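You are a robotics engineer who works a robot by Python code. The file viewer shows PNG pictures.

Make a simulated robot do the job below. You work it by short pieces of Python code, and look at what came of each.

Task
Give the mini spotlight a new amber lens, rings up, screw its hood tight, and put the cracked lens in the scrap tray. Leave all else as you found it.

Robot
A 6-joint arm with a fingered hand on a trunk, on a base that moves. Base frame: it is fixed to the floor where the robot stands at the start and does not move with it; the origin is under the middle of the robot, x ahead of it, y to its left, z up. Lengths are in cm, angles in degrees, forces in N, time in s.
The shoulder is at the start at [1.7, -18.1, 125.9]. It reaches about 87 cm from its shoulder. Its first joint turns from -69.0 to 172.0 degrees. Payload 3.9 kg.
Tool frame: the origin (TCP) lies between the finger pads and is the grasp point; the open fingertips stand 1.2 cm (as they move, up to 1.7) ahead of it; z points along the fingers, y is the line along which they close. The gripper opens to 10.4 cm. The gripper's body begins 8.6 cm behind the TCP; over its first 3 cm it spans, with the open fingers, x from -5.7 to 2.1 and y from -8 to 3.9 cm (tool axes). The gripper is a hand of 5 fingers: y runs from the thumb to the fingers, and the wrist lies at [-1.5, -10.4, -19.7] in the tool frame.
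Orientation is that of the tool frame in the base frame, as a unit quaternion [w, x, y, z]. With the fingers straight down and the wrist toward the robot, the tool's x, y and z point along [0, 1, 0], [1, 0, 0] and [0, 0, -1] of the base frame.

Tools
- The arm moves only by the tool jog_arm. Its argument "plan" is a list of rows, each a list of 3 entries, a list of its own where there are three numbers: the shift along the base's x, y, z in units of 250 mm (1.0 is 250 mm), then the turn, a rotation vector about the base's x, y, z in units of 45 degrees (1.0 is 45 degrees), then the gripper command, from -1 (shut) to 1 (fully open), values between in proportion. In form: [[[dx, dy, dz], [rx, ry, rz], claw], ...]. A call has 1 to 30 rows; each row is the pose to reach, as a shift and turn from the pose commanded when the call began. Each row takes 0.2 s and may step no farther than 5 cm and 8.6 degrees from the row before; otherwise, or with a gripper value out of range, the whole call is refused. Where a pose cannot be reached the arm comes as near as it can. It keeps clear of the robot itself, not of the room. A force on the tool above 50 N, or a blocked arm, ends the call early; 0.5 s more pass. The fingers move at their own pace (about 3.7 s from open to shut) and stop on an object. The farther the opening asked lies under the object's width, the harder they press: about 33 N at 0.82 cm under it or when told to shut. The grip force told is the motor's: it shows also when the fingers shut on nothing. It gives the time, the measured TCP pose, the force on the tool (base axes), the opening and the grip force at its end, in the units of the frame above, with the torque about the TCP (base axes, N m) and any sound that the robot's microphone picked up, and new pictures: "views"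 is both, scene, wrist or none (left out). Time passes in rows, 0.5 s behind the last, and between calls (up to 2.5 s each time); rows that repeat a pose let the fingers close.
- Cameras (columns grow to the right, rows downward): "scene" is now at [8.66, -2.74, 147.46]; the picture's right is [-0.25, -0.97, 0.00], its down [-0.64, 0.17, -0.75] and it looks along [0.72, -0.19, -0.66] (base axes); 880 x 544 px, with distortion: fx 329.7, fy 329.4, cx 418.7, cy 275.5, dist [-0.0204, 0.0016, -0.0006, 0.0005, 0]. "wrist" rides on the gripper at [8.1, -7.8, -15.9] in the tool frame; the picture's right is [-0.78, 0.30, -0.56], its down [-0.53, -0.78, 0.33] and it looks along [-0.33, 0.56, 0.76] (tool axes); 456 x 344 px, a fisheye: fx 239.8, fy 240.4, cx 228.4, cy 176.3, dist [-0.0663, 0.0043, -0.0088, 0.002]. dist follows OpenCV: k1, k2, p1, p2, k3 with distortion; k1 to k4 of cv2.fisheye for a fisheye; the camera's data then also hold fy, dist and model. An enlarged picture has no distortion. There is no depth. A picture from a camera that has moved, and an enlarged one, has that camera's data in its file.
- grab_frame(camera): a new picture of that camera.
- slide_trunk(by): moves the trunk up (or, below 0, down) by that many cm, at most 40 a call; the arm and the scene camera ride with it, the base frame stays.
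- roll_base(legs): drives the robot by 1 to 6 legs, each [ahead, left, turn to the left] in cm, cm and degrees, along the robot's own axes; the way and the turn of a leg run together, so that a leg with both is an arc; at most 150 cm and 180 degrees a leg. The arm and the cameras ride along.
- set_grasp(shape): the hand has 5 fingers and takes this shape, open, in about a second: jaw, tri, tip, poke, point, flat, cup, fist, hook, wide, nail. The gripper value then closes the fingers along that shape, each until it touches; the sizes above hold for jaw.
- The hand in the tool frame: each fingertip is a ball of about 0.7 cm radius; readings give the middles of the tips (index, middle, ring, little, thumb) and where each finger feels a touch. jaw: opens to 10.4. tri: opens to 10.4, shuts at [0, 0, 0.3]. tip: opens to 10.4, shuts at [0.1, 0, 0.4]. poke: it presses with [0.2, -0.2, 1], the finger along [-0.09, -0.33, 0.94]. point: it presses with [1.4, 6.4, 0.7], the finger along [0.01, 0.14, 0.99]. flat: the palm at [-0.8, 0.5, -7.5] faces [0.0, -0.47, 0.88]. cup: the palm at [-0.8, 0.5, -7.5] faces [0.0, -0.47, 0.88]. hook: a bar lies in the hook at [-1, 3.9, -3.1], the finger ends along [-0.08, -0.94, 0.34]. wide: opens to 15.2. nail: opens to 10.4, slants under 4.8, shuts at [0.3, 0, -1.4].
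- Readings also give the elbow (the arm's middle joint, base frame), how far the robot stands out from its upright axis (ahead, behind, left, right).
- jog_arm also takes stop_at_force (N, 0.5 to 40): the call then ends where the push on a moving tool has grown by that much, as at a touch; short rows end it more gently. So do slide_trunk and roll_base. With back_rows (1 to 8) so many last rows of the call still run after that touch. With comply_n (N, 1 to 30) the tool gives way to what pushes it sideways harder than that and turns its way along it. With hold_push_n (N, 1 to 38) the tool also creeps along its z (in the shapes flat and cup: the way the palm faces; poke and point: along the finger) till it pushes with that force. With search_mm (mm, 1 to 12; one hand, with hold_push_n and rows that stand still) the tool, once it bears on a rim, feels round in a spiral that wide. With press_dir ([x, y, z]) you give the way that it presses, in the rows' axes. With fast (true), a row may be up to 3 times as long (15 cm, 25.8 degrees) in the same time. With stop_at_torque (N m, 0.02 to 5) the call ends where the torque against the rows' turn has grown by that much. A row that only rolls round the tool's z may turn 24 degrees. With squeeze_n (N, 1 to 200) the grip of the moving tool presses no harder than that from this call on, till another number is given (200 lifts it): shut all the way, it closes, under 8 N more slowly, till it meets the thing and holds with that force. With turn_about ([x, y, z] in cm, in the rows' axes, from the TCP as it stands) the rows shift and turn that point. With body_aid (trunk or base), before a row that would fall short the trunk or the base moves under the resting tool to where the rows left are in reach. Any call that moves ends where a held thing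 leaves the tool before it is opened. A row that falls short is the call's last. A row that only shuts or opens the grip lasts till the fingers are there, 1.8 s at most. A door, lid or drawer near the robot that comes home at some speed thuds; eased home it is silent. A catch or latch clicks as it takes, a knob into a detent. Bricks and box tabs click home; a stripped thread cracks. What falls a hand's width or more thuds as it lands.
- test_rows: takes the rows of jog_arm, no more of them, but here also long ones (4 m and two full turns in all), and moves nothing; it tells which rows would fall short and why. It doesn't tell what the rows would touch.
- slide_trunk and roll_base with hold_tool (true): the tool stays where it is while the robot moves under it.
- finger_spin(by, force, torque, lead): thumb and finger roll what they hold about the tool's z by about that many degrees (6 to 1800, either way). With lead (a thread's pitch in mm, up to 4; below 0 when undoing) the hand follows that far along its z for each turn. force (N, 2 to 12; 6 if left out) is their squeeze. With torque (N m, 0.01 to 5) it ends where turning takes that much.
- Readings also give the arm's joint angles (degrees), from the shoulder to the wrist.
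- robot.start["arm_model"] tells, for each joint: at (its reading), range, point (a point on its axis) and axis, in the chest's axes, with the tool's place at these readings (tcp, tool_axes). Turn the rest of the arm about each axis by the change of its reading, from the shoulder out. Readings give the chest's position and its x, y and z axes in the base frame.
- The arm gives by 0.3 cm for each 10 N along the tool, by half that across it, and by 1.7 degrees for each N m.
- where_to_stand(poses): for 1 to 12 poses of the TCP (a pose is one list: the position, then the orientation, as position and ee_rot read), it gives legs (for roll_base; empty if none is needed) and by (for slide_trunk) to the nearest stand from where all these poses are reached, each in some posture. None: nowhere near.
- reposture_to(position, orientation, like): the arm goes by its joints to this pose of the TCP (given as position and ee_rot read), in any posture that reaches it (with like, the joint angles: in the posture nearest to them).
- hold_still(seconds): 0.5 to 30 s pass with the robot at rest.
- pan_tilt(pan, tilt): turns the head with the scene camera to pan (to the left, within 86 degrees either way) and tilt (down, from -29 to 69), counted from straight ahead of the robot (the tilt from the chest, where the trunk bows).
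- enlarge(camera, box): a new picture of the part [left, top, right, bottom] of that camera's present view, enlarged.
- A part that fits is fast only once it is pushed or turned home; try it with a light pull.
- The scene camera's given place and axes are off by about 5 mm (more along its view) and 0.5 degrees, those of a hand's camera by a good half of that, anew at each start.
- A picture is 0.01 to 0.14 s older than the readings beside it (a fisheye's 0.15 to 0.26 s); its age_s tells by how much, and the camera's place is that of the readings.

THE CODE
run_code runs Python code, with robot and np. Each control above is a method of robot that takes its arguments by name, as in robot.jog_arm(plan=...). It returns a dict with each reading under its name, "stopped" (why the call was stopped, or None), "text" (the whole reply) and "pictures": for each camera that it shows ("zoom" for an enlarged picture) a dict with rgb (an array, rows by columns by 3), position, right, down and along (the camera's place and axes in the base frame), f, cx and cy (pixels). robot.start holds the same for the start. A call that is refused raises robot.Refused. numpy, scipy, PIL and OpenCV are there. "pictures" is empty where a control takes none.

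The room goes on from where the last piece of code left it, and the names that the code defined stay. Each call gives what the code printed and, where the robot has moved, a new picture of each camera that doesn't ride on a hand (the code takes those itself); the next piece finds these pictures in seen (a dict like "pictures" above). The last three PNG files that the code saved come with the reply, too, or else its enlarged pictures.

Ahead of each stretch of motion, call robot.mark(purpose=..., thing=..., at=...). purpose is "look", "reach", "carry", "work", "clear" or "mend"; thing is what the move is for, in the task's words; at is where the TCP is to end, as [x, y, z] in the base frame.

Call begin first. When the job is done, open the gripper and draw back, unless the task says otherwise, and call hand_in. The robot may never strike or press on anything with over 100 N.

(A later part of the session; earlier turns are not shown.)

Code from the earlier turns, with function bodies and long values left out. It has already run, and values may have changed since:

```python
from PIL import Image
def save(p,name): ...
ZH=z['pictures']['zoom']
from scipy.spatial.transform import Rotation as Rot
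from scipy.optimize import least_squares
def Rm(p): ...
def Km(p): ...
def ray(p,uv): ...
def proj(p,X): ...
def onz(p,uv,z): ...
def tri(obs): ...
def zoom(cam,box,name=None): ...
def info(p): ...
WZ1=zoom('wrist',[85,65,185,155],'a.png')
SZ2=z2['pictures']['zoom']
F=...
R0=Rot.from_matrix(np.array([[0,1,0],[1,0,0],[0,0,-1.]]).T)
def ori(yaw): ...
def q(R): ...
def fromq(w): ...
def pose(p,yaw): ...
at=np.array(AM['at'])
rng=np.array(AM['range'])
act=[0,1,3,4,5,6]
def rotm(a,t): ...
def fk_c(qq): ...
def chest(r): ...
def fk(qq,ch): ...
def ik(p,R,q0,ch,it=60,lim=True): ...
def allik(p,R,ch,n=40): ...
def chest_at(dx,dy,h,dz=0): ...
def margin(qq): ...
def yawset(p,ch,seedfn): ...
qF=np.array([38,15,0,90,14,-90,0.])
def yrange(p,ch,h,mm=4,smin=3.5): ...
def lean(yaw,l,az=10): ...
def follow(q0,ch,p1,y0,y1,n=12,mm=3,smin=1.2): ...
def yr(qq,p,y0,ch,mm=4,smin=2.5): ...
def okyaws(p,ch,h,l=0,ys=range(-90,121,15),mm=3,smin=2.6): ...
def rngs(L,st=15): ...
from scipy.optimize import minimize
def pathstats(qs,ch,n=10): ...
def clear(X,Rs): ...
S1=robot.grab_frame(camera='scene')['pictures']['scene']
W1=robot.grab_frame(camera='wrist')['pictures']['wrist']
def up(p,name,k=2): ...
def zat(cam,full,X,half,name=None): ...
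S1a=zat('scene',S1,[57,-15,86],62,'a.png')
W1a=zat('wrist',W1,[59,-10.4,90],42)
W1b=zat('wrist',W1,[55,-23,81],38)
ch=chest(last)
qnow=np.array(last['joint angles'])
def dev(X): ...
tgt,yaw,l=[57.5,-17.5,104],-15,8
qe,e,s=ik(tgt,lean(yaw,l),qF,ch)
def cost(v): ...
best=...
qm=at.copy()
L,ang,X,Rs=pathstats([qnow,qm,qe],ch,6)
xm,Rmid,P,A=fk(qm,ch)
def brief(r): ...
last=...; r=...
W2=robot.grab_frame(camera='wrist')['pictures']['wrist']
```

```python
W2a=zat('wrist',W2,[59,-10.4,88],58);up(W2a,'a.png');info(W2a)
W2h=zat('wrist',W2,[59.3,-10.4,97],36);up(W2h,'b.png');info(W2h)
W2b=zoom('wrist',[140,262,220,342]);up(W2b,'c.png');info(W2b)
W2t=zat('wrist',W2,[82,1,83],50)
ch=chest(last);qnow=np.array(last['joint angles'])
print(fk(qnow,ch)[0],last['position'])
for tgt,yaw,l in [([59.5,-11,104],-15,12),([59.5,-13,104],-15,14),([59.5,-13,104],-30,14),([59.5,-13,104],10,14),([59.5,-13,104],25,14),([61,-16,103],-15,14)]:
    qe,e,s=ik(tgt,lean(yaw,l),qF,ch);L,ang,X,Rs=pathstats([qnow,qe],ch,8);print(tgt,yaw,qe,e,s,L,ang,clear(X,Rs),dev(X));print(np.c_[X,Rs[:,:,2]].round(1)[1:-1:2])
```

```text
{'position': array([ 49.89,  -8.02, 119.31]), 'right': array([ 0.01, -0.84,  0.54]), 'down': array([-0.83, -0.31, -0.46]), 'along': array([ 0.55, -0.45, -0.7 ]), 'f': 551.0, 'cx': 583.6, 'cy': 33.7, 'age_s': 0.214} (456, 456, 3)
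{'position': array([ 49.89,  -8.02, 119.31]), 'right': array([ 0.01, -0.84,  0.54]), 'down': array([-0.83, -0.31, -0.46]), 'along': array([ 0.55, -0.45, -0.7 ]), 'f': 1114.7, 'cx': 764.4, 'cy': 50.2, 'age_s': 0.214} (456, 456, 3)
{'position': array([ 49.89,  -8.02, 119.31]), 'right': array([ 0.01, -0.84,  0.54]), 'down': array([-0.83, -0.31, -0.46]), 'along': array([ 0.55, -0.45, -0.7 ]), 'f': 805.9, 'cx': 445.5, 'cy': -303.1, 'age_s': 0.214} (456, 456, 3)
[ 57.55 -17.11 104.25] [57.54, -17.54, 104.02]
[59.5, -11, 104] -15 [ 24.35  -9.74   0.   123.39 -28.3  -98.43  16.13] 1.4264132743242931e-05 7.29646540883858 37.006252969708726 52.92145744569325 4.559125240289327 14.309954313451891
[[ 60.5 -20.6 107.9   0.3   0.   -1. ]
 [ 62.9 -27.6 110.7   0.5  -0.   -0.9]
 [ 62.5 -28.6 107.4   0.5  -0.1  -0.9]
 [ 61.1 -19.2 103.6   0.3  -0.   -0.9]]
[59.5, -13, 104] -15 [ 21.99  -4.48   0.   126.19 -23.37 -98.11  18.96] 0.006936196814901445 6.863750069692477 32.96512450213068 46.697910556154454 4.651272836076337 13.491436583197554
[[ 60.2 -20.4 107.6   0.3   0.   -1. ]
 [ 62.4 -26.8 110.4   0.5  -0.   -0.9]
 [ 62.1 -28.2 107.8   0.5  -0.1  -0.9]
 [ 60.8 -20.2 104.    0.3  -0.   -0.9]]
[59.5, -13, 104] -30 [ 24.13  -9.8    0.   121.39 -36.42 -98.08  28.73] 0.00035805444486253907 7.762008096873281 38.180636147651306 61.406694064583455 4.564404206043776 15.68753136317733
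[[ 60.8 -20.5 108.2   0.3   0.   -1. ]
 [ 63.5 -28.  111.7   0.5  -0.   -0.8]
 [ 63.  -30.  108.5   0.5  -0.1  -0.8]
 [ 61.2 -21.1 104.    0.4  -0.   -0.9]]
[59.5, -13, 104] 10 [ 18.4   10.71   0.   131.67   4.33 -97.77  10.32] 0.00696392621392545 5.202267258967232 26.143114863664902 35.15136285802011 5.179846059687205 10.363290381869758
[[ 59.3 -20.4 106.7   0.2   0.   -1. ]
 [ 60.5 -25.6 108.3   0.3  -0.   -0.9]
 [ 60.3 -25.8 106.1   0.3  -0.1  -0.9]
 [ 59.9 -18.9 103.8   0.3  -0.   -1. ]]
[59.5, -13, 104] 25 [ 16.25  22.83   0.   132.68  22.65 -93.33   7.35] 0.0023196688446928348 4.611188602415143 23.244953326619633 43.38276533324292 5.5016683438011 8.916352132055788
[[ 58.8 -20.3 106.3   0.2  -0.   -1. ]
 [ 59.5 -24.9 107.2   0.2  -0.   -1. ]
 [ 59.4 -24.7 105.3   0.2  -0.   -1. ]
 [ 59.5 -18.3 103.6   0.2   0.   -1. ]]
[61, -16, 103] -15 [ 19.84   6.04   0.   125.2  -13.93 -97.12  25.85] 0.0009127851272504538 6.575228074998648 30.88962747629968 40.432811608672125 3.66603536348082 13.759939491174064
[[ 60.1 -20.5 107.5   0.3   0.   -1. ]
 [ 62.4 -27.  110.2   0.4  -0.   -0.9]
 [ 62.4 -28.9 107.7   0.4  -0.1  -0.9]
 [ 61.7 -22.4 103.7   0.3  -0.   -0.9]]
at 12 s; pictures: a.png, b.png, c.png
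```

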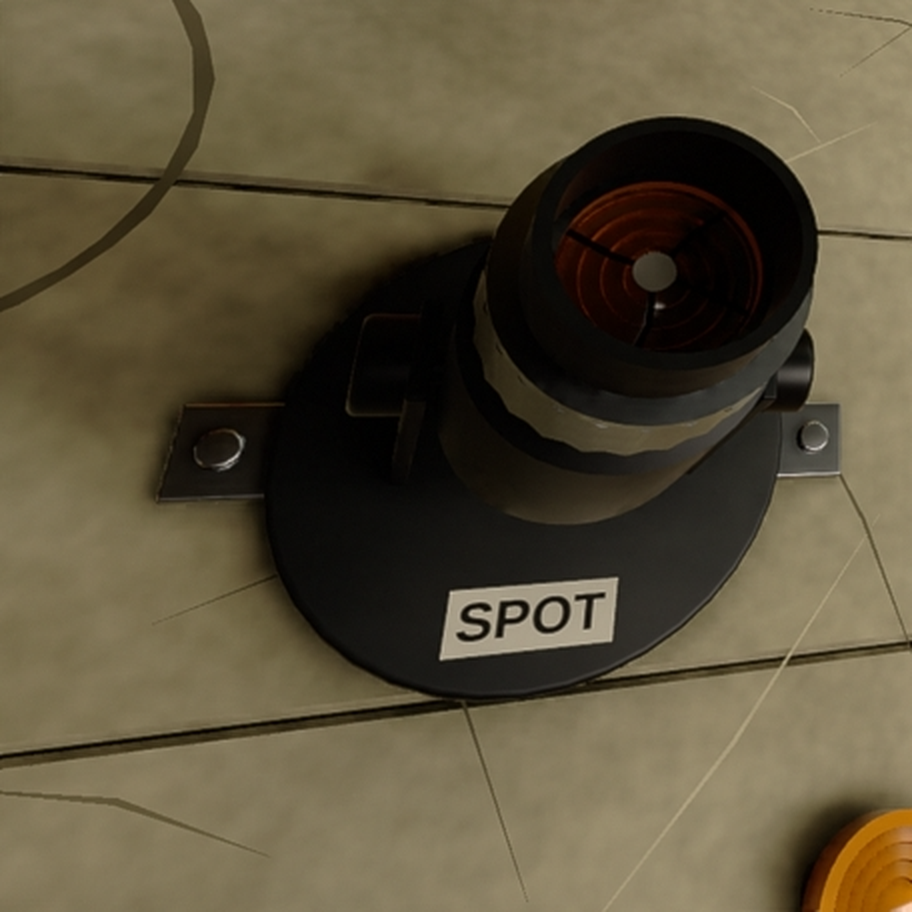

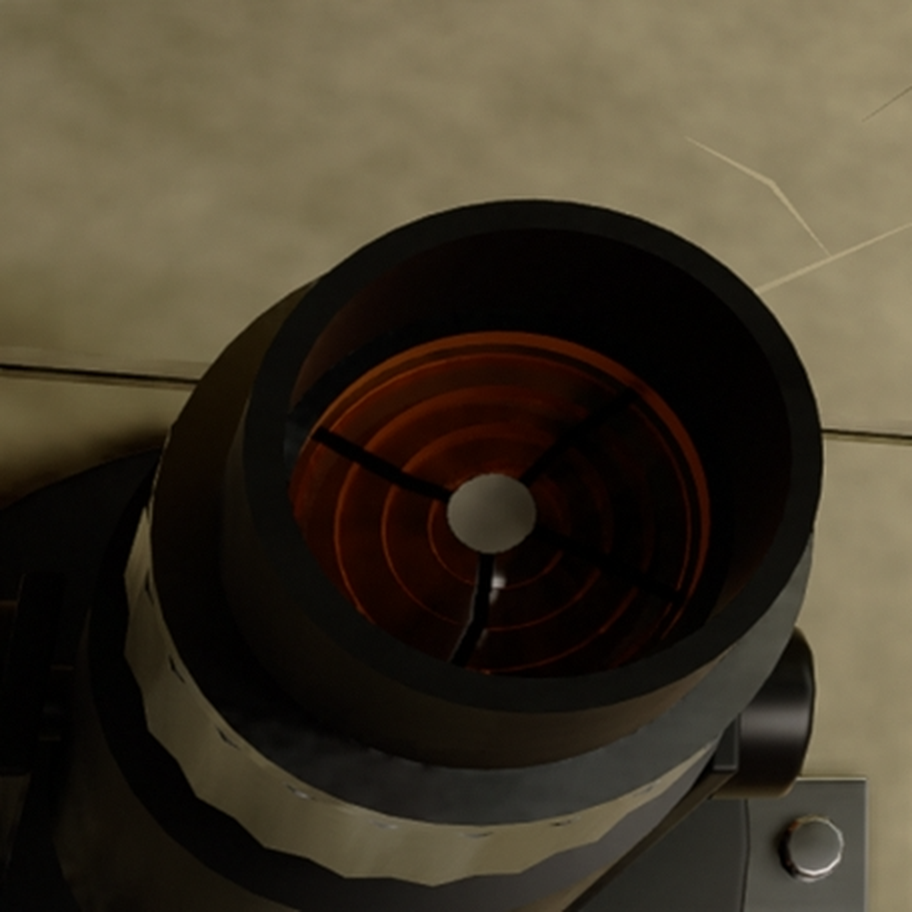

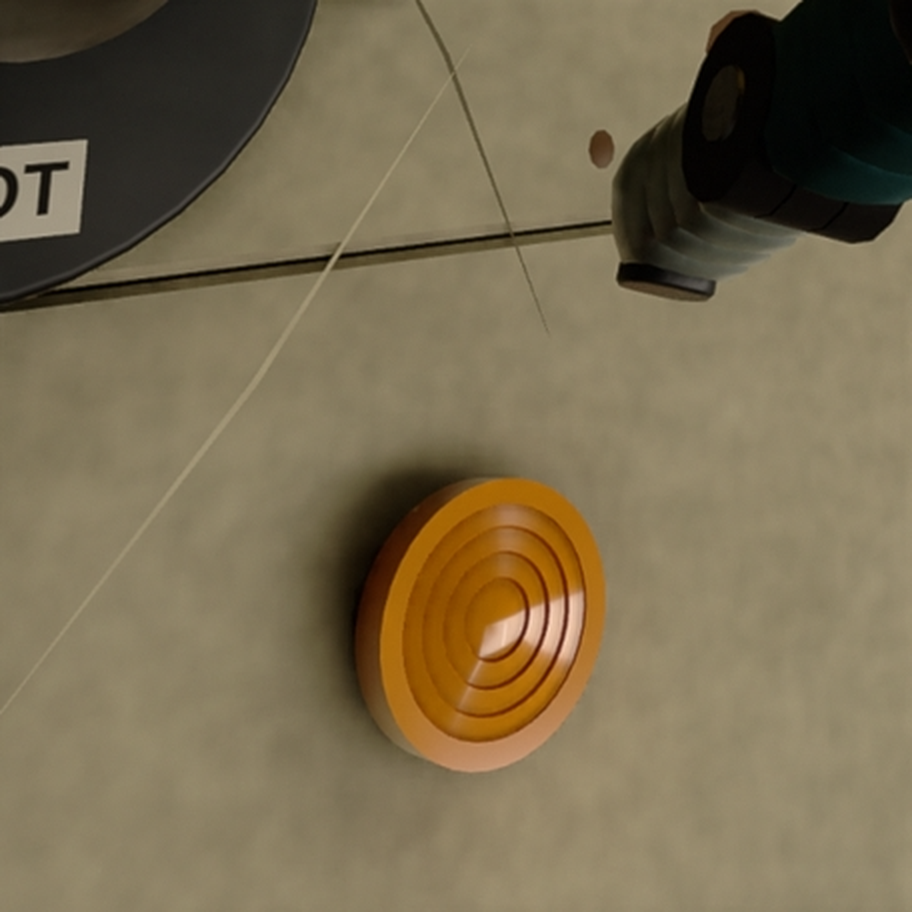

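```python
def h2(u,v): return ((u+0.5)/2-0.5,(v+0.5)/2-0.5)
OBS={k:list(v) for k,v in F.items() if k not in('hood',)}
def add(p,d,k2=False):
    for k,uv in d.items(): OBS.setdefault(k,[]).append((p,h2(*uv) if k2 else uv))
add(WZ1,{'dot':(290,185)})
add(W1a,dict(dot=(615,360),s1=(203,676),s2=(361,783),s3=(319,843),s4=(156,736),boltL=(90,394),boltR=(650,787)),True)
add(W1b,dict(st3=(601,411.5),st1=(780.5,428.5),st2=(788,505),amber=(294,681)),True)
add(S1a,dict(dot=(357,96),s1=(310,339),s2=(386,329),s3=(394,357),s4=(317,367),boltL=(191,290),boltR=(464,254),st1=(649,283.5),st2=(677,303.5),st3=(592.5,326),amber=(600,467.5),c1=(35,15),c2=(182,23),c4=(36,43)))
add(W2a,dict(s1=(450,591),s2=(618,577),s3=(613,641),s4=(440,660),boltL=(218,448),boltR=(814,435)),True)
add(W2h,dict(dot=(492,513.5)),True)
add(W2b,dict(st3=(601.5,148.5),amber=(496,620)),True)
def isw(p): return p['rgb'].shape[1]<500
def vkey(p): return tuple(np.round(p['position'],2))+tuple(np.round(p['along'],3))
CAL={'w':np.zeros(6),'s':np.zeros(6),'v':{}}
def cor(p,cal=None):
    cal=cal or CAL
    d=cal['w' if isw(p) else 's'];R=Rm(p)
    pos=np.array(p['position'])+d[:3]@R
    R2=Rot.from_rotvec(np.radians(d[3:])).as_matrix().T@R
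    e=cal['v'].get(vkey(p))
    if e is not None:
        pos=pos+e[:3];R2=R2@Rot.from_rotvec(np.radians(e[3:])).as_matrix().T
    o=dict(p);o.update(position=pos,right=R2[0],down=R2[1],along=R2[2]);return o
def BA(extra=None):
    global CAL,PT
    names=[k for k in OBS if len(OBS[k])>1];views=sorted({vkey(p) for k in names for p,_ in OBS[k]})
    X0=np.array([tri(OBS[k])[0] for k in names])
    def unpack(x):
        cal={'w':x[:6],'s':x[6:12],'v':{v:x[12+6*i:18+6*i] for i,v in enumerate(views)}}
        return cal,dict(zip(names,x[12+6*len(views):].reshape(-1,3)))
    def res(x):
        cal,P=unpack(x);r=[x[:6]/[.2,.2,.35,.25,.25,.25],x[6:12]/[.35,.35,.7,.4,.4,.4]]
        for v in views:r.append(cal['v'][v]/[.05,.05,.05,.08,.08,.08])
        cache={}
        for k in names:
            for p,uv in OBS[k]:
                if id(p) not in cache:
                    c=cor(p,cal);cache[id(p)]=(c['position'],np.array([c['right'],c['down'],c['along']]))
                o,R=cache[id(p)];c=R@(P[k]-o)
                r.append((np.array([p['cx'],p['cy']])+p['f']*c[:2]/c[2]-uv)/(0.7 if isw(p) else 1.0))
        r.append([(P['st1'][2]-P['st2'][2])/.02,(P['st1'][2]-P['st3'][2])/.02]+[(P['s1'][2]-P[k][2])/.02 for k in('s2','s3','s4')]+[(P['boltL'][2]-P['boltR'][2])/.05])
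        if extra: r.append(extra(cal,P))
        return np.concatenate(r)
    s=least_squares(res,np.r_[np.zeros(12+6*len(views)),X0.ravel()])
    CAL,PT=unpack(s.x);cov=np.linalg.inv(s.jac.T@s.jac);sd=np.sqrt(np.diag(cov))
    print('chi2',2*s.cost,len(s.fun)-len(s.x));print('w',CAL['w'],sd[:6]);print('s',CAL['s'],sd[6:12])
    for v in views:print(v[:3],CAL['v'][v])
    for k,e in zip(names,sd[12+6*len(views):].reshape(-1,3)):print(k,PT[k],e)
BA()
```

```text
chi2 43.575568686535966 90
w [-0.08 -0.05  0.11  0.31 -0.12  0.13] [0.15 0.14 0.25 0.14 0.15 0.16]
s [ 0.08 -0.08 -0.28 -0.33  0.24 -0.23] [0.2  0.22 0.27 0.17 0.16 0.18]
(np.float64(8.66), np.float64(-2.74), np.float64(147.46)) [ 0.    0.01  0.01  0.04 -0.01  0.  ]
(np.float64(15.28), np.float64(-0.33), np.float64(147.46)) [-0.   -0.02 -0.   -0.06  0.02 -0.01]
(np.float64(26.85), np.float64(-19.22), np.float64(132.37)) [-0.01 -0.01  0.01 -0.04 -0.    0.02]
(np.float64(37.17), np.float64(-11.37), np.float64(132.38)) [ 0.    0.01 -0.02  0.07  0.04 -0.01]
(np.float64(49.89), np.float64(-8.02), np.float64(119.31)) [ 0.01 -0.    0.01 -0.03 -0.03 -0.  ]
boltL [57.28 -3.12 82.4 ] [0.19 0.18 0.35]
boltR [ 59.94 -17.87  82.4 ] [0.19 0.17 0.35]
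st1 [ 58.82 -27.68  81.76] [0.19 0.18 0.34]
st2 [ 57.64 -28.89  81.75] [0.19 0.18 0.34]
st3 [ 56.18 -24.09  81.75] [0.18 0.17 0.34]
amber [ 47.7  -22.25  83.29] [0.17 0.17 0.32]
s1 [54.57 -9.19 82.43] [0.18 0.17 0.34]
s2 [ 55.27 -13.13  82.43] [0.18 0.17 0.34]
s3 [ 53.7  -13.43  82.42] [0.18 0.17 0.34]
s4 [52.98 -9.48 82.42] [0.18 0.17 0.34]
c1 [74.53  6.25 84.86] [0.33 0.22 0.42]
c2 [73.91 -2.67 85.08] [0.32 0.2  0.42]
c4 [74.65  6.31 82.32] [0.33 0.23 0.44]
blue [ 82.78 -25.    83.11] [0.76 0.24 0.73]
trayFL [86.3   9.07 85.62] [0.51 0.28 0.5 ]
trayFR [85.03 -6.55 86.23] [0.56 0.22 0.54]
trayNL [74.98  9.61 85.61] [0.39 0.26 0.46]
dot [ 58.67 -10.36  96.68] [0.18 0.16 0.31]
at 12 s; pictures: none, as the robot has not moved
```

```python
from PIL import ImageDraw
def circ(c,r,n=120,R=None):
    a=np.linspace(0,2*np.pi,n,endpoint=False);v=np.c_[r*np.cos(a),r*np.sin(a),0*a]
    if R is not None:v=R.apply(v)
    return np.array(c)+v
def overlay(p,cs,name,k=2,gamma=0.6,pts=()):
    im=(255*(p['rgb']/255.)**gamma).astype(np.uint8)
    im=Image.fromarray(im).resize((im.shape[1]*k,im.shape[0]*k),Image.LANCZOS);d=ImageDraw.Draw(im)
    cols=['red','lime','cyan','yellow','magenta','white','blue']
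    for i,(c,r) in enumerate(cs):
        for u,v in (proj(cor(p),circ(c,r,60))+.5)*k-.5:d.ellipse([u-1,v-1,u+1,v+1],fill=cols[i%7])
    for X in pts:
        u,v=(proj(cor(p),X)[0]+.5)*k-.5;d.line([u-6,v,u+6,v],fill='lime');d.line([u,v-6,u,v+6],fill='lime')
    im.save(name)
def fitcirc(obs,x0,fix={}):
    free=[i for i in range(4) if i not in fix]
    def full(x):
        y=np.zeros(4);y[free]=x
        for i,v in fix.items():y[i]=v
        return y
    def res(x):
        y=full(x);r=[]
        for p,uvs in obs:
            X=onz(cor(p),uvs,y[2]).reshape(-1,3);r.append(np.linalg.norm(X[:,:2]-y[:2],axis=1)-y[3])
        return np.concatenate(r)
    s=least_squares(res,np.array(x0,float)[free]);return full(s.x),round(float(np.sqrt(np.mean(s.fun**2))),3)
def H2(L):return [h2(*u) for u in L]
top=fitcirc([(W2h,H2([(243,440),(823,465),(525,198),(545,712),(320,277),(760,292)])),(W1a,H2([(523,305),(798,338),(636,189),(682,454)])),(S1a,[(310.5,62),(419,70),(360,26.5),(368,107)]),(ZH,[(319,148),(528,134),(430,68),(415,213)])],[58.6,-10.4,99,2.4]);print('top',top)
ax={0:top[0][0],1:top[0][1]}
ct=fitcirc([(W2h,H2([(152,520),(165,440),(320,277),(470,825),(297,781),(180,655),(640,791),(812,545)])),(ZH,[(304,205),(551,195),(425,285),(345,266),(505,263)]),(W1a,H2([(459,335),(640,519),(530,476)]))],[58.6,-10.4,97,2.9],ax);print('collar top',ct)
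cb=fitcirc([(W2h,H2([(432,885),(309,866),(197,798),(556,862),(124,575)])),(ZH,[(433,352),(392,349),(352,333),(474,345),(512,327)]),(W1a,H2([(545,555),(492,532),(452,495),(600,563)]))],[58.6,-10.4,95,3],{**ax,3:ct[0][3]+0.05});print('collar bot',cb)
bt=fitcirc([(ZH,[(430,383),(345,358),(303,285),(562,270),(520,349)]),(W1a,H2([(590,586),(470,548),(393,390),(690,560)]))],[58.6,-10.4,94,3.1],ax);print('body top',bt)
am=fitcirc([(W2b,H2([(380,650),(605,600),(508,477),(476,772)])),(W1b,H2([(179,700),(408,665),(307,559),(280,806)])),(SZ2,[(342,262),(550,276),(440,180),(453,358)])],[47.7,-22.2,83.3,2.1]);print('amber',am)
ab=fitcirc([(SZ2,[(446,399),(380,381),(510,380)]),(W2b,H2([(356,640)])),(W1b,H2([(160,700)]))],[47.7,-22.2,81.7,2.1],{0:am[0][0],1:am[0][1],3:am[0][3]});print('amber bot',ab)
cs=[(c[0][:3],c[0][3]) for c in (top,ct,cb,bt,am,ab)]
overlay(ZH,cs,'a.png',1);overlay(W2h,cs,'b.png');overlay(S1a,cs,'c.png',1)
```

```text
top (array([ 58.61, -10.46,  98.88,   2.45]), 0.017)
collar top (array([ 58.61, -10.46,  96.98,   2.95]), 0.021)
collar bot (array([ 58.61, -10.46,  94.7 ,   3.  ]), 0.027)
body top (array([ 58.61, -10.46,  94.04,   3.26]), 0.105)
amber (array([ 47.73, -22.26,  83.32,   2.2 ]), 0.012)
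amber bot (array([ 47.73, -22.26,  81.77,   2.2 ]), 0.041)
at 12 s; pictures: a.png, b.png, c.png
```

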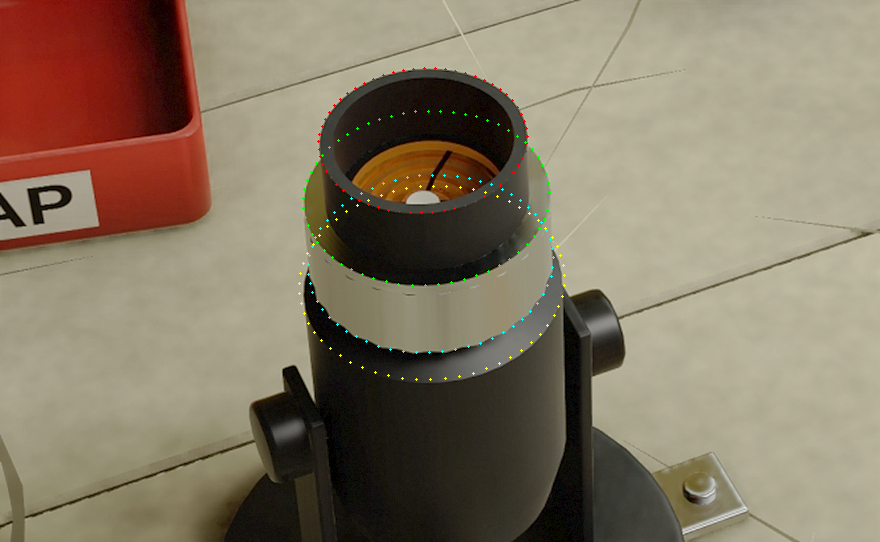

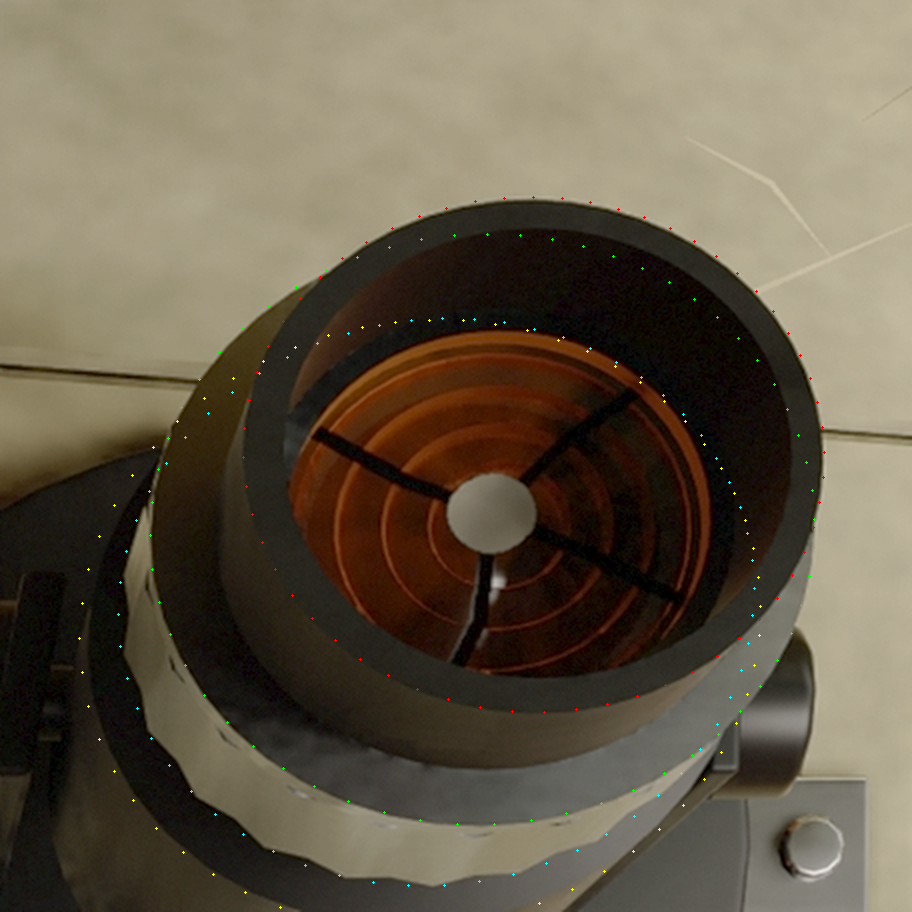

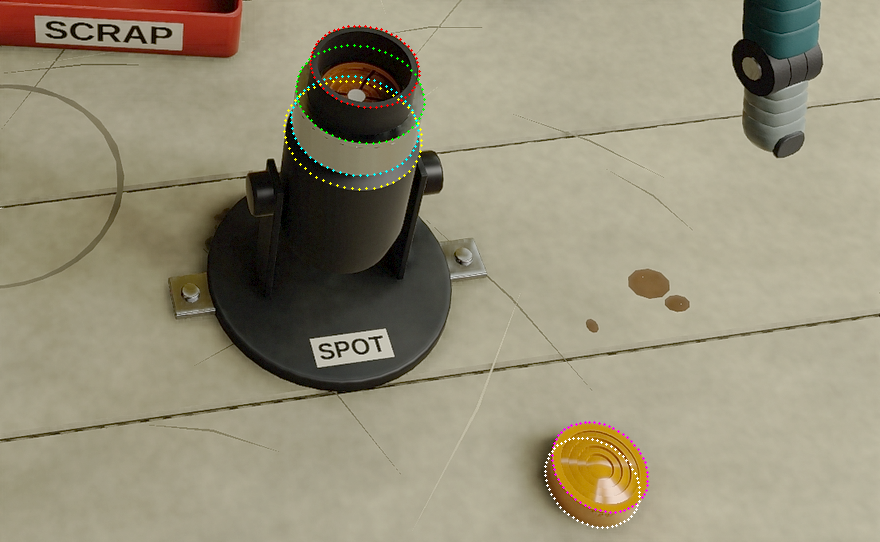

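```python
AX=np.array([58.62,-10.44])
for dz in [0,4]:
  c2=(ch[0]+[0,0,dz],ch[1])
  for z in [96.5,97.5,100.5]:
    print('dz',dz,'z',z)
    qq=qF
    for yaw in range(-60,100,15):
        d=yaw-16
        qq,e,s=ik([*AX,z],ori(yaw),np.array([38,10+0.1*d,0,100,10+0.7*d,-100,-0.8*d]),c2);print('  ',yaw,qq.round(0),round(e,2),round(s,1),fk(qq,c2)[2][2].round(0))
  for l in [0,10,15]: print('tray',l,ik([80.5,-0.5,83.6],lean(20,l),qF,c2))
```

```text
dz 0 z 96.5
   -60 [  28.  -15.    0.   97.  -53. -108.   57.] 0.0 10.6 [27. -4. 99.]
   -45 [  25.  -15.    0.  104.  -48. -102.   43.] 0.0 9.8 [26. -5. 98.]
   -30 [  23.  -13.    0.  110.  -39. -100.   30.] 0.0 9.0 [25. -6. 97.]
   -15 [ 21.  -9.   0. 115. -27. -99.  19.] 0.0 8.3 [25. -8. 96.]
   0 [  20.   -3.    0.  119.  -13. -101.    9.] 0.0 7.4 [ 25. -12.  96.]
   15 [  19.    4.    0.  121.    3. -101.    3.] 0.0 6.6 [ 26. -16.  95.]
   30 [  18.   12.    0.  122.   20. -101.   -3.] 0.0 6.2 [ 27. -20.  96.]
   45 [ 19.  20.   0. 120.  36. -99. -11.] 0.0 6.3 [ 28. -24.  97.]
   60 [ 21.  25.   0. 116.  50. -99. -21.] 0.0 6.8 [ 29. -27.  99.]
   75 [  25.   26.    0.  111.   60. -103.  -34.] 0.0 7.4 [ 31. -27. 100.]
   90 [  29.   25.    0.  105.   66. -110.  -47.] 0.0 8.0 [ 33. -26. 101.]
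dz 0 z 97.5
   -60 [  29.  -15.    0.   98.  -54. -109.   56.] 0.0 10.5 [28. -4. 99.]
   -45 [  26.  -15.    0.  104.  -48. -104.   42.] 0.0 9.8 [26. -4. 98.]
   -30 [  24.  -13.    0.  110.  -39. -101.   29.] 0.0 9.0 [25. -6. 97.]
   -15 [  22.   -9.    0.  115.  -27. -101.   18.] 0.0 8.2 [25. -8. 96.]
   0 [  21.   -3.    0.  119.  -13. -102.    9.] 0.0 7.3 [ 26. -11.  96.]
   15 [  20.    4.    0.  122.    4. -103.    3.] 0.0 6.5 [ 27. -16.  96.]
   30 [  20.   13.    0.  122.   21. -102.   -2.] 0.0 6.1 [ 27. -20.  96.]
   45 [  20.   20.    0.  121.   37. -101.  -10.] 0.0 6.2 [ 28. -24.  97.]
   60 [  22.   25.    0.  117.   51. -101.  -20.] 0.0 6.7 [ 30. -27.  99.]
   75 [  26.   27.    0.  112.   61. -104.  -33.] 0.0 7.3 [ 31. -27. 100.]
   90 [  30.   26.    0.  105.   67. -111.  -46.] 0.0 8.0 [ 33. -26. 101.]
dz 0 z 100.5
   -60 [  33.  -15.    0.   99.  -55. -112.   53.] 0.0 10.4 [ 29.  -3. 100.]
   -45 [  30.  -15.    0.  105.  -49. -107.   39.] 0.0 9.6 [28. -4. 99.]
   -30 [  28.  -13.    0.  111.  -40. -105.   27.] 0.0 8.8 [27. -5. 98.]
   -15 [  26.   -9.    0.  116.  -28. -106.   16.] 0.0 7.9 [27. -7. 98.]
   0 [  25.   -3.    0.  120.  -13. -108.    8.] 0.0 6.9 [ 28. -11.  97.]
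   15 [  24.    4.    0.  123.    4. -109.    3.] 0.0 6.0 [ 29. -15.  97.]
   30 [  23.   13.    0.  124.   22. -108.   -1.] 0.0 5.6 [ 29. -20.  97.]
   45 [  24.   21.    0.  122.   39. -105.   -7.] 0.0 5.8 [ 30. -24.  99.]
   60 [  26.   26.    0.  119.   53. -104.  -17.] 0.0 6.3 [ 31. -27. 100.]
   75 [  29.   28.    0.  113.   63. -107.  -29.] 0.0 7.1 [ 33. -27. 101.]
   90 [  33.   27.    0.  107.   70. -113.  -42.] 0.0 7.8 [ 35. -26. 102.]
tray 0 (array([ 58.46,  -1.11,   0.  ,  25.63,   1.96, -45.7 ,  -4.21]), np.float64(0.0017627543934781757), np.float64(2.711817014709892))
tray 10 (array([ 46.37,  -1.55,   0.  ,  44.63,   0.18, -42.69,  -4.09]), np.float64(0.0002833867238716019), np.float64(6.92146025048673))
tray 15 (array([ 42.43,  -1.76,   0.  ,  49.34,  -0.64, -38.5 ,  -4.13]), np.float64(0.00029676806749563055), np.float64(6.647443590250853))
dz 4 z 96.5
   -60 [  24.  -14.    0.   95.  -52. -103.   62.] 0.0 10.9 [ 25.  -5. 102.]
   -45 [ 21. -14.   0. 101. -46. -97.  47.] 0.0 10.1 [ 24.  -6. 101.]
   -30 [ 18. -12.   0. 107. -38. -94.  34.] 0.0 9.4 [ 23.  -7. 100.]
   -15 [ 16.  -9.   0. 112. -26. -93.  21.] 0.0 8.7 [22. -9. 99.]
   0 [ 15.  -3.   0. 116. -12. -93.  11.] 0.0 8.0 [ 23. -12.  99.]
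   15 [ 14.   4.   0. 118.   3. -94.   3.] 0.0 7.3 [ 23. -16.  98.]
   30 [ 14.  11.   0. 119.  19. -94.  -5.] 0.0 7.0 [ 24. -21.  99.]
   45 [ 15.  18.   0. 117.  34. -94. -14.] 0.0 7.0 [ 26. -24. 100.]
   60 [ 18.  23.   0. 113.  47. -95. -26.] 0.0 7.4 [ 27. -26. 101.]
   75 [ 22.  24.   0. 108.  56. -99. -39.] 0.0 7.9 [ 29. -26. 103.]
   90 [  26.   24.    0.  102.   62. -106.  -52.] 0.0 8.4 [ 31. -26. 104.]
dz 4 z 97.5
   -60 [  25.  -15.    0.   95.  -52. -104.   60.] 0.0 10.8 [ 26.  -5. 102.]
   -45 [ 22. -14.   0. 102. -47. -99.  46.] 0.0 10.0 [ 24.  -5. 101.]
   -30 [ 19. -12.   0. 108. -38. -95.  33.] 0.0 9.3 [ 23.  -7. 100.]
   -15 [ 17.  -9.   0. 113. -26. -94.  21.] 0.0 8.6 [23. -9. 99.]
   0 [ 16.  -3.   0. 117. -13. -95.  11.] 0.0 7.8 [ 23. -12.  99.]
   15 [ 15.   4.   0. 119.   3. -96.   3.] 0.0 7.2 [ 24. -16.  99.]
   30 [ 15.  12.   0. 119.  19. -96.  -5.] 0.0 6.8 [ 25. -21.  99.]
   45 [ 16.  19.   0. 118.  35. -95. -13.] 0.0 6.8 [ 26. -24. 100.]
   60 [ 19.  23.   0. 114.  48. -96. -25.] 0.0 7.2 [ 28. -26. 102.]
   75 [  22.   25.    0.  109.   57. -100.  -37.] 0.0 7.8 [ 30. -27. 103.]
   90 [  27.   24.    0.  103.   63. -107.  -51.] 0.0 8.3 [ 32. -26. 104.]
dz 4 z 100.5
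   -60 [  28.  -15.    0.   97.  -53. -108.   57.] 0.0 10.6 [ 27.  -4. 103.]
   -45 [  25.  -15.    0.  104.  -48. -102.   43.] 0.0 9.8 [ 26.  -5. 102.]
   -30 [  23.  -13.    0.  110.  -39. -100.   30.] 0.0 9.0 [ 25.  -6. 101.]
   -15 [ 21.  -9.   0. 115. -27. -99.  19.] 0.0 8.3 [ 25.  -8. 100.]
   0 [  20.   -3.    0.  119.  -13. -101.    9.] 0.0 7.4 [ 25. -12. 100.]
   15 [  19.    4.    0.  121.    3. -101.    3.] 0.0 6.6 [ 26. -16.  99.]
   30 [  18.   12.    0.  122.   20. -101.   -3.] 0.0 6.2 [ 27. -20. 100.]
   45 [ 19.  20.   0. 120.  36. -99. -11.] 0.0 6.3 [ 28. -24. 101.]
   60 [ 21.  25.   0. 116.  50. -99. -21.] 0.0 6.8 [ 29. -27. 103.]
   75 [  25.   26.    0.  111.   60. -103.  -34.] 0.0 7.4 [ 31. -27. 104.]
   90 [  29.   25.    0.  105.   66. -110.  -47.] 0.0 8.0 [ 33. -26. 105.]
tray 0 (array([ 57.16,  -1.09,   0.  ,  21.25,   1.87, -39.71,  -4.22]), np.float64(1.1076074978714818), np.float64(1.933399834057033))
tray 10 (array([ 49.33,  -1.46,   0.  ,  31.44,   0.4 , -32.45,  -4.22]), np.float64(0.0007915612260254834), np.float64(4.317732273747103))
tray 15 (array([ 44.64,  -1.65,   0.  ,  37.66,  -0.61, -29.03,  -4.01]), np.float64(0.0002891548291101243), np.float64(5.03235173277745))
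at 12 s; pictures: none, as the robot has not moved
```

```python
def rel(p,R,r=None):
    r=r or last
    return [list((np.array(p)-np.array(r['position']))/25),list(np.degrees((R*fromq(r['ee_rot']).inv()).as_rotvec())/45)]
def tst(p,R):
    t=robot.test_rows(plan=[rel(p,R)+[1]])['text'].split('fingertips')[0].replace('with body_aid the robot looks for a place from which the rows are in reach','').strip()
    return t
for z in [96.5,100.5]:
  for yaw in range(-60,100,15):
    print(z,yaw,[tuple(int(v) for v in a[[1,4,5,6]]) for a,s in allik([*AX,z],ori(yaw),ch,n=25)],tst([*AX,z],ori(yaw))[30:])
for tgt,yaw,l in [([59,-12,104.5],-15,14),([59,-12,104.5],10,14),([59,-12,104.5],25,14)]:
    print(tgt,yaw,[tuple(int(v) for v in a[[1,4,5,6]]) for a,s in allik(tgt,lean(yaw,l),ch,n=25)],tst(tgt,lean(yaw,l)))
```

```text
96.5 -60 [(-14, -53, -107, 57)] : joint 2 at its end (1 is at the shoulder); short by 7.9 cm and 35.0 degrees; the last pose is in reach with the trunk moved by 5.0 cm; )
96.5 -45 [(-14, -47, -102, 43)] : joint 2 at its end (1 is at the shoulder); short by 7.3 cm and 22.0 degrees; the last pose is in reach with the trunk moved by 5.0 cm; )
96.5 -30 [(-12, -38, -99, 30)] : joint 2 at its end (1 is at the shoulder); short by 6.4 cm and 11.0 degrees; the last pose is in reach with the trunk moved by -10.0 cm; )
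96.5 -15 [(-9, -27, -99, 18)] : joint 2 at its end (1 is at the shoulder); short by 4.7 cm and 4.0 degrees; another posture of the arm reaches the last pose; )
96.5 0 [(29, -161, 98, -155), (-3, -12, -100, 9)] : joint 2 at its end (1 is at the shoulder); short by 2.0 cm and 3.0 degrees; another posture of the arm reaches the last pose; )
96.5 15 [(142, 7, -28, 136), (4, 3, -101, 2), (35, -147, 90, -165)] 
96.5 30 [(137, -8, -15, 134), (12, 20, -100, -2)] 
96.5 45 [(39, -125, 83, 162), (19, 36, -99, -10)] : the arm can't take that pose from this posture; short by 1.3 cm and 8.0 degrees; another posture of the arm reaches the last pose; )
96.5 60 [(24, 49, -99, -21), (37, -117, 86, 144)] : the arm can't take that pose from this posture; short by 2.7 cm and 19.0 degrees; another posture of the arm reaches the last pose; )
96.5 75 [(26, 59, -103, -33), (139, 40, 19, 48), (35, -113, 93, 128)] : the arm can't take that pose from this posture; short by 3.6 cm and 31.0 degrees; another posture of the arm reaches the last pose; )
96.5 90 [(25, 65, -109, -46), (32, -112, 101, 112), (141, 26, 33, 51)] : the arm can't take that pose from this posture; short by 4.1 cm and 40.0 degrees; another posture of the arm reaches the last pose; )
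100.5 -60 [(-15, -55, -111, 52)] : joint 2 at its end (1 is at the shoulder); short by 6.1 cm and 35.0 degrees; no clear posture reaches the last pose from here; it does with the base 0.0 cm ahead and 10.0 to the left; it does with the tool turned by [-4.0, -14.0, 0.0] degrees about the base axes; )
100.5 -45 [(-14, -49, -107, 39)] : joint 2 at its end (1 is at the shoulder); short by 5.6 cm and 22.0 degrees; no clear posture reaches the last pose from here; it does with the base 0.0 cm ahead and 10.0 to the left; it does with the tool turned by [0.0, -15.0, 0.0] degrees about the base axes; )
100.5 -30 [(-13, -40, -105, 26)] : joint 2 at its end (1 is at the shoulder); short by 4.9 cm and 11.0 degrees; the last pose is in reach with the trunk moved by -5.0 cm; )
100.5 -15 [(-9, -28, -105, 15)] : joint 2 at its end (1 is at the shoulder); short by 3.7 cm and 4.0 degrees; another posture of the arm reaches the last pose; )
100.5 0 [(30, -158, 104, -154), (-3, -13, -107, 7)] : joint 2 at its end (1 is at the shoulder); short by 1.1 cm and 2.0 degrees; another posture of the arm reaches the last pose; )
100.5 15 [(36, -145, 96, -164), (4, 3, -108, 3), (140, 17, -27, 126)] 
100.5 30 [(13, 22, -107, 0)] 
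100.5 45 [(40, -123, 88, 165), (21, 39, -104, -7)] 
100.5 60 [(39, -116, 91, 148), (143, 85, 8, 23), (26, 53, -103, -16)] : the arm can't take that pose from this posture; short by 1.2 cm and 10.0 degrees; another posture of the arm reaches the last pose; )
100.5 75 [(136, 20, 22, 68), (36, -112, 97, 131), (27, 63, -106, -29)] : the arm can't take that pose from this posture; short by 1.2 cm and 14.0 degrees; another posture of the arm reaches the last pose; )
100.5 90 [(33, -111, 105, 116), (26, 69, -112, -41), (140, 18, 36, 60)] : the arm can't take that pose from this posture; short by 2.0 cm and 29.0 degrees; another posture of the arm reaches the last pose; )
[59, -12, 104.5] -15 [(-8, -26, -98, 16), (146, 22, -55, 155)] every row is in reach
[59, -12, 104.5] 10 [(47, -145, 85, -150), (6, 0, -99, 7), (128, 7, -45, 127)] every row is in reach
[59, -12, 104.5] 25 [(121, 3, -33, 110), (18, 19, -96, 4), (52, -133, 75, -165)] every row is in reach
at 12 s; pictures: scene
```

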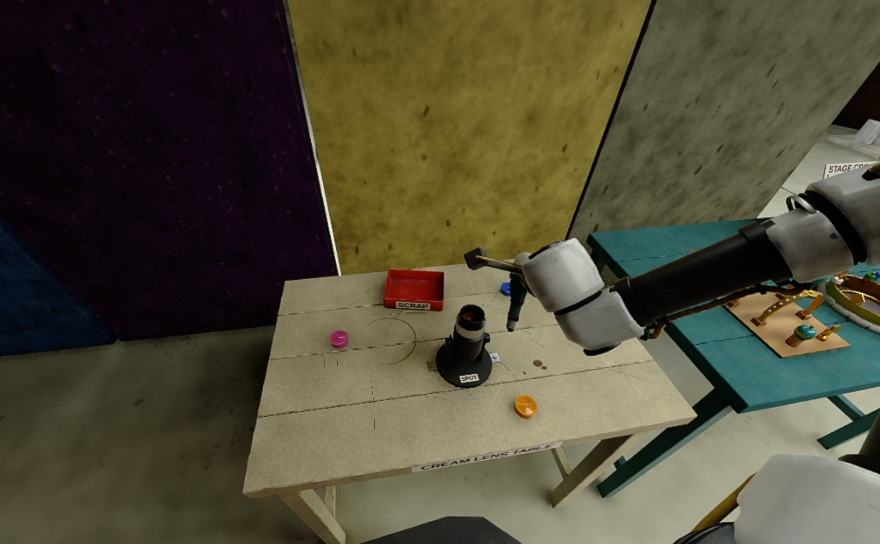

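```python
tgt,yaw,l=[59.5,-13,105],15,14
qe,e,s=ik(tgt,lean(yaw,l),qF,ch);print(qe,e,s)
r=robot.reposture_to(position=tgt,orientation=q(lean(yaw,l)),like=[float(v) for v in qe]);brief(r);last=r
print(r['text'])
W3=robot.grab_frame(camera='wrist')['pictures']['wrist'];up(W3,'a.png')
W3a=zat('wrist',W3,[58.6,-10.4,89],62);up(W3a,'b.png')
```

```text
[ 19.25  14.81   0.   132.64  10.89 -98.68   9.61] 0.004528332699964579 4.809622240339747
t 13.2 pos [59.52, -13.1, 104.92] rpy [ -1.4 -13.9  15.2] F [0.0, 1.3, -0.5] T [0.0, 0.01, 0.01] gap 10.2 grip 0.0 q [-32.6, 124.9, 0.0, 132.0, 7.8, -41.0, 118.4] stopped None
clock: 13.2
position: [59.52, -13.1, 104.92]
ee_rot: [0.083, 0.604, 0.787, 0.089]
ft_force: [0.0, 1.3, -0.5]
ft_torque: [0.0, 0.01, 0.01]
finger_gap: 10.2
grasp_force: 0.0
shape: tri
fingertips: [[0.79, 5.75, 0.24], [-0.91, 5.94, 0.42], [-2.41, -0.7, -5.57], [-3.63, -0.81, -6.06], [0.07, -5.98, 0.15]]
joint angles: [-32.6, 124.9, 0.0, 132.0, 7.8, -41.0, 118.4]
elbow: [32.64, -39.81, 139.9]
trunk travel left (down, up): [-36.3, 9.4]
robot x, y, heading: [5.98, -0.01, 16.0]
stands out: [54.8, 32.6, 28.4, 53.9]
chest position: [4.27, -1.07, 125.95]
chest axes: [[0.9611, 0.2751, -0.0255], [-0.2751, 0.9614, 0.0034], [0.0255, 0.0038, 0.9997]]
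head pan, tilt: [-14.7, 40.2]
at 13 s; pictures: scene, a.png, b.png
```

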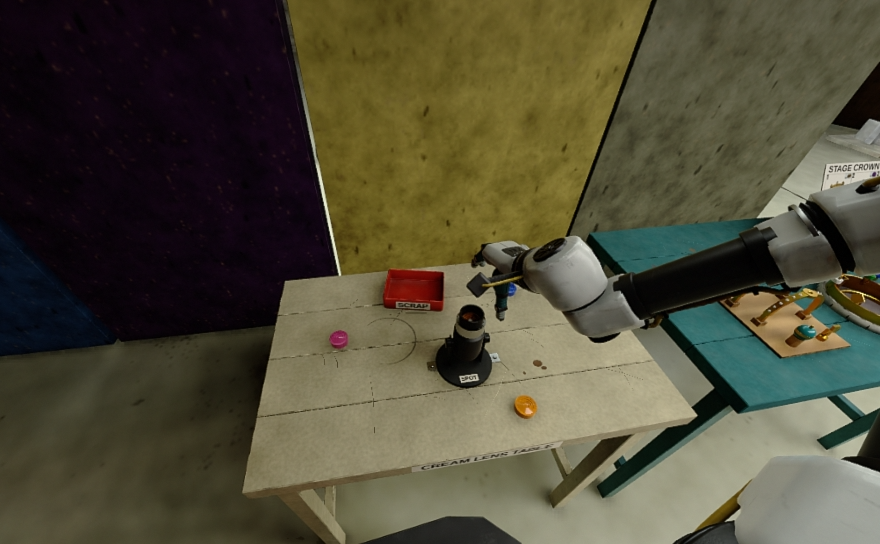

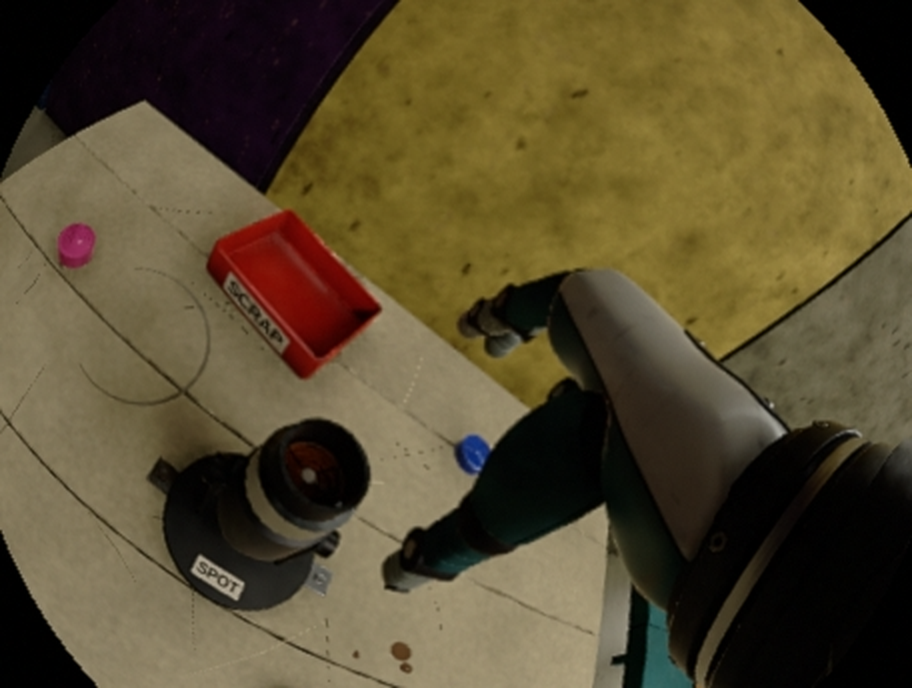

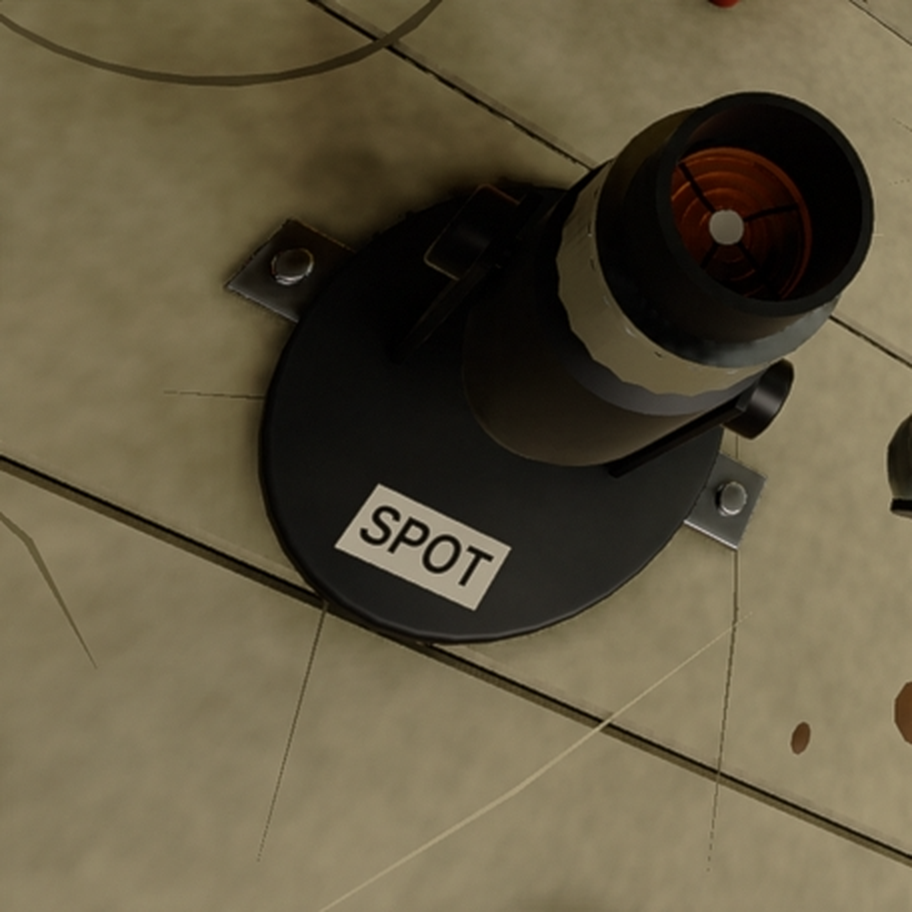

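```python
add(W3a,dict(dot=(727,227),s1=(378,484),s2=(512,547),s3=(474,611),s4=(335,546),boltL=(292,263),boltR=(732,497),st3=(800.5,738)),True)
ch=chest(last);qnow=np.array(last['joint angles'])
for tgt,yaw,l in [([58.6,-10.4,102],-15,0),([58.6,-10.4,103],-15,4),([58.6,-10.4,103],-15,8),([58.6,-11,103],-20,6),([58.6,-11.5,103],-20,5),([58.6,-10.4,104],-15,6),([58.6,-10.4,103],-8,5)]:
    sol=allik(tgt,lean(yaw,l),ch,n=40)
    print(tgt,yaw,l,[tuple(int(v) for v in a[[1,4,5,6]]) for a,s in sol],tst(tgt,lean(yaw,l)))
    qe,e,s=ik(tgt,lean(yaw,l),qF,ch);L,ang,X,Rs=pathstats([qnow,qe],ch,20);print('    ',qe,round(L),round(clear(X,Rs),1),round(dev(X),1),X[-6:].round(1).tolist())
```

```text
[58.6, -10.4, 102] -15 0 [(-9, -28, -108, 14)] would fall short: row 1 (row 1: joint 2 at its end (1 is at the shoulder); short by 1.7 cm and 13.0 degrees; another posture of the arm reaches the last pose; )
     [  28.49   -9.43    0.    116.7   -28.95 -108.06   14.8 ] 56 2.9 22.7 [[62.4, -28.7, 103.6], [61.9, -25.8, 102.4], [61.3, -22.5, 101.6], [60.6, -18.7, 101.2], [59.7, -14.7, 101.4], [58.6, -10.4, 102.0]]
[58.6, -10.4, 103] -15 4 [(-10, -29, -105, 14)] would fall short: row 1 (row 1: joint 2 at its end (1 is at the shoulder); short by 1.2 cm and 11.0 degrees; another posture of the arm reaches the last pose; )
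     [  27.48  -10.43    0.    119.55  -29.78 -105.52   14.41] 52 3.9 21.5 [[62.3, -27.8, 104.5], [61.8, -25.1, 103.4], [61.2, -22.0, 102.7], [60.5, -18.4, 102.3], [59.7, -14.5, 102.4], [58.6, -10.4, 103.0]]
[58.6, -10.4, 103] -15 8 [(-11, -30, -101, 14)] would fall short: row 1 (row 1: joint 2 at its end (1 is at the shoulder); short by 1.1 cm and 8.0 degrees; the last pose is in reach with the trunk moved by -5.0 cm; )
     [  24.85  -11.47    0.    122.    -30.2  -101.08   14.74] 49 3.6 20.0 [[62.2, -26.8, 104.6], [61.7, -24.3, 103.6], [61.1, -21.3, 102.9], [60.4, -18.0, 102.5], [59.6, -14.3, 102.5], [58.6, -10.4, 103.0]]
[58.6, -11, 103] -20 6 [(-11, -33, -103, 18)] would fall short: row 1 (row 1: joint 2 at its end (1 is at the shoulder); short by 1.1 cm and 12.0 degrees; another posture of the arm reaches the last pose; )
     [  26.44  -11.09    0.    119.77  -33.02 -103.51   18.27] 51 3.6 21.3 [[62.3, -27.9, 104.8], [61.8, -25.4, 103.7], [61.2, -22.3, 102.9], [60.5, -18.8, 102.5], [59.7, -15.0, 102.5], [58.6, -11.0, 103.0]]
[58.6, -11.5, 103] -20 5 [(-9, -31, -105, 18)] would fall short: row 1 (row 1: joint 2 at its end (1 is at the shoulder); short by 0.9 cm and 11.0 degrees; another posture of the arm reaches the last pose; )
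     [  26.92   -9.62    0.    119.61  -31.77 -105.15   18.45] 52 3.9 21.6 [[62.3, -28.4, 104.9], [61.8, -25.8, 103.8], [61.2, -22.8, 103.0], [60.5, -19.3, 102.5], [59.6, -15.5, 102.5], [58.6, -11.5, 103.0]]
[58.6, -10.4, 104] -15 6 [(-10, -30, -104, 13)] would fall short: row 1 (row 1: joint 2 at its end (1 is at the shoulder); short by 1.0 cm and 9.0 degrees; another posture of the arm reaches the last pose; )
     [  27.75  -10.96    0.    120.99  -30.33 -104.97   13.88] 51 4.5 21.1 [[62.3, -27.4, 105.3], [61.8, -24.8, 104.3], [61.2, -21.7, 103.6], [60.5, -18.2, 103.3], [59.7, -14.4, 103.4], [58.6, -10.4, 104.0]]
[58.6, -10.4, 103] -8 5 [(-8, -23, -105, 10)] would fall short: row 1 (row 1: joint 2 at its end (1 is at the shoulder); short by 0.8 cm and 5.0 degrees; another posture of the arm reaches the last pose; )
     [  26.28   -8.05    0.    122.22  -23.2  -105.44   10.5 ] 50 4.0 20.4 [[62.1, -27.0, 104.4], [61.6, -24.5, 103.4], [61.0, -21.4, 102.7], [60.4, -18.0, 102.4], [59.6, -14.3, 102.5], [58.6, -10.4, 103.0]]
at 13 s; pictures: scene
```

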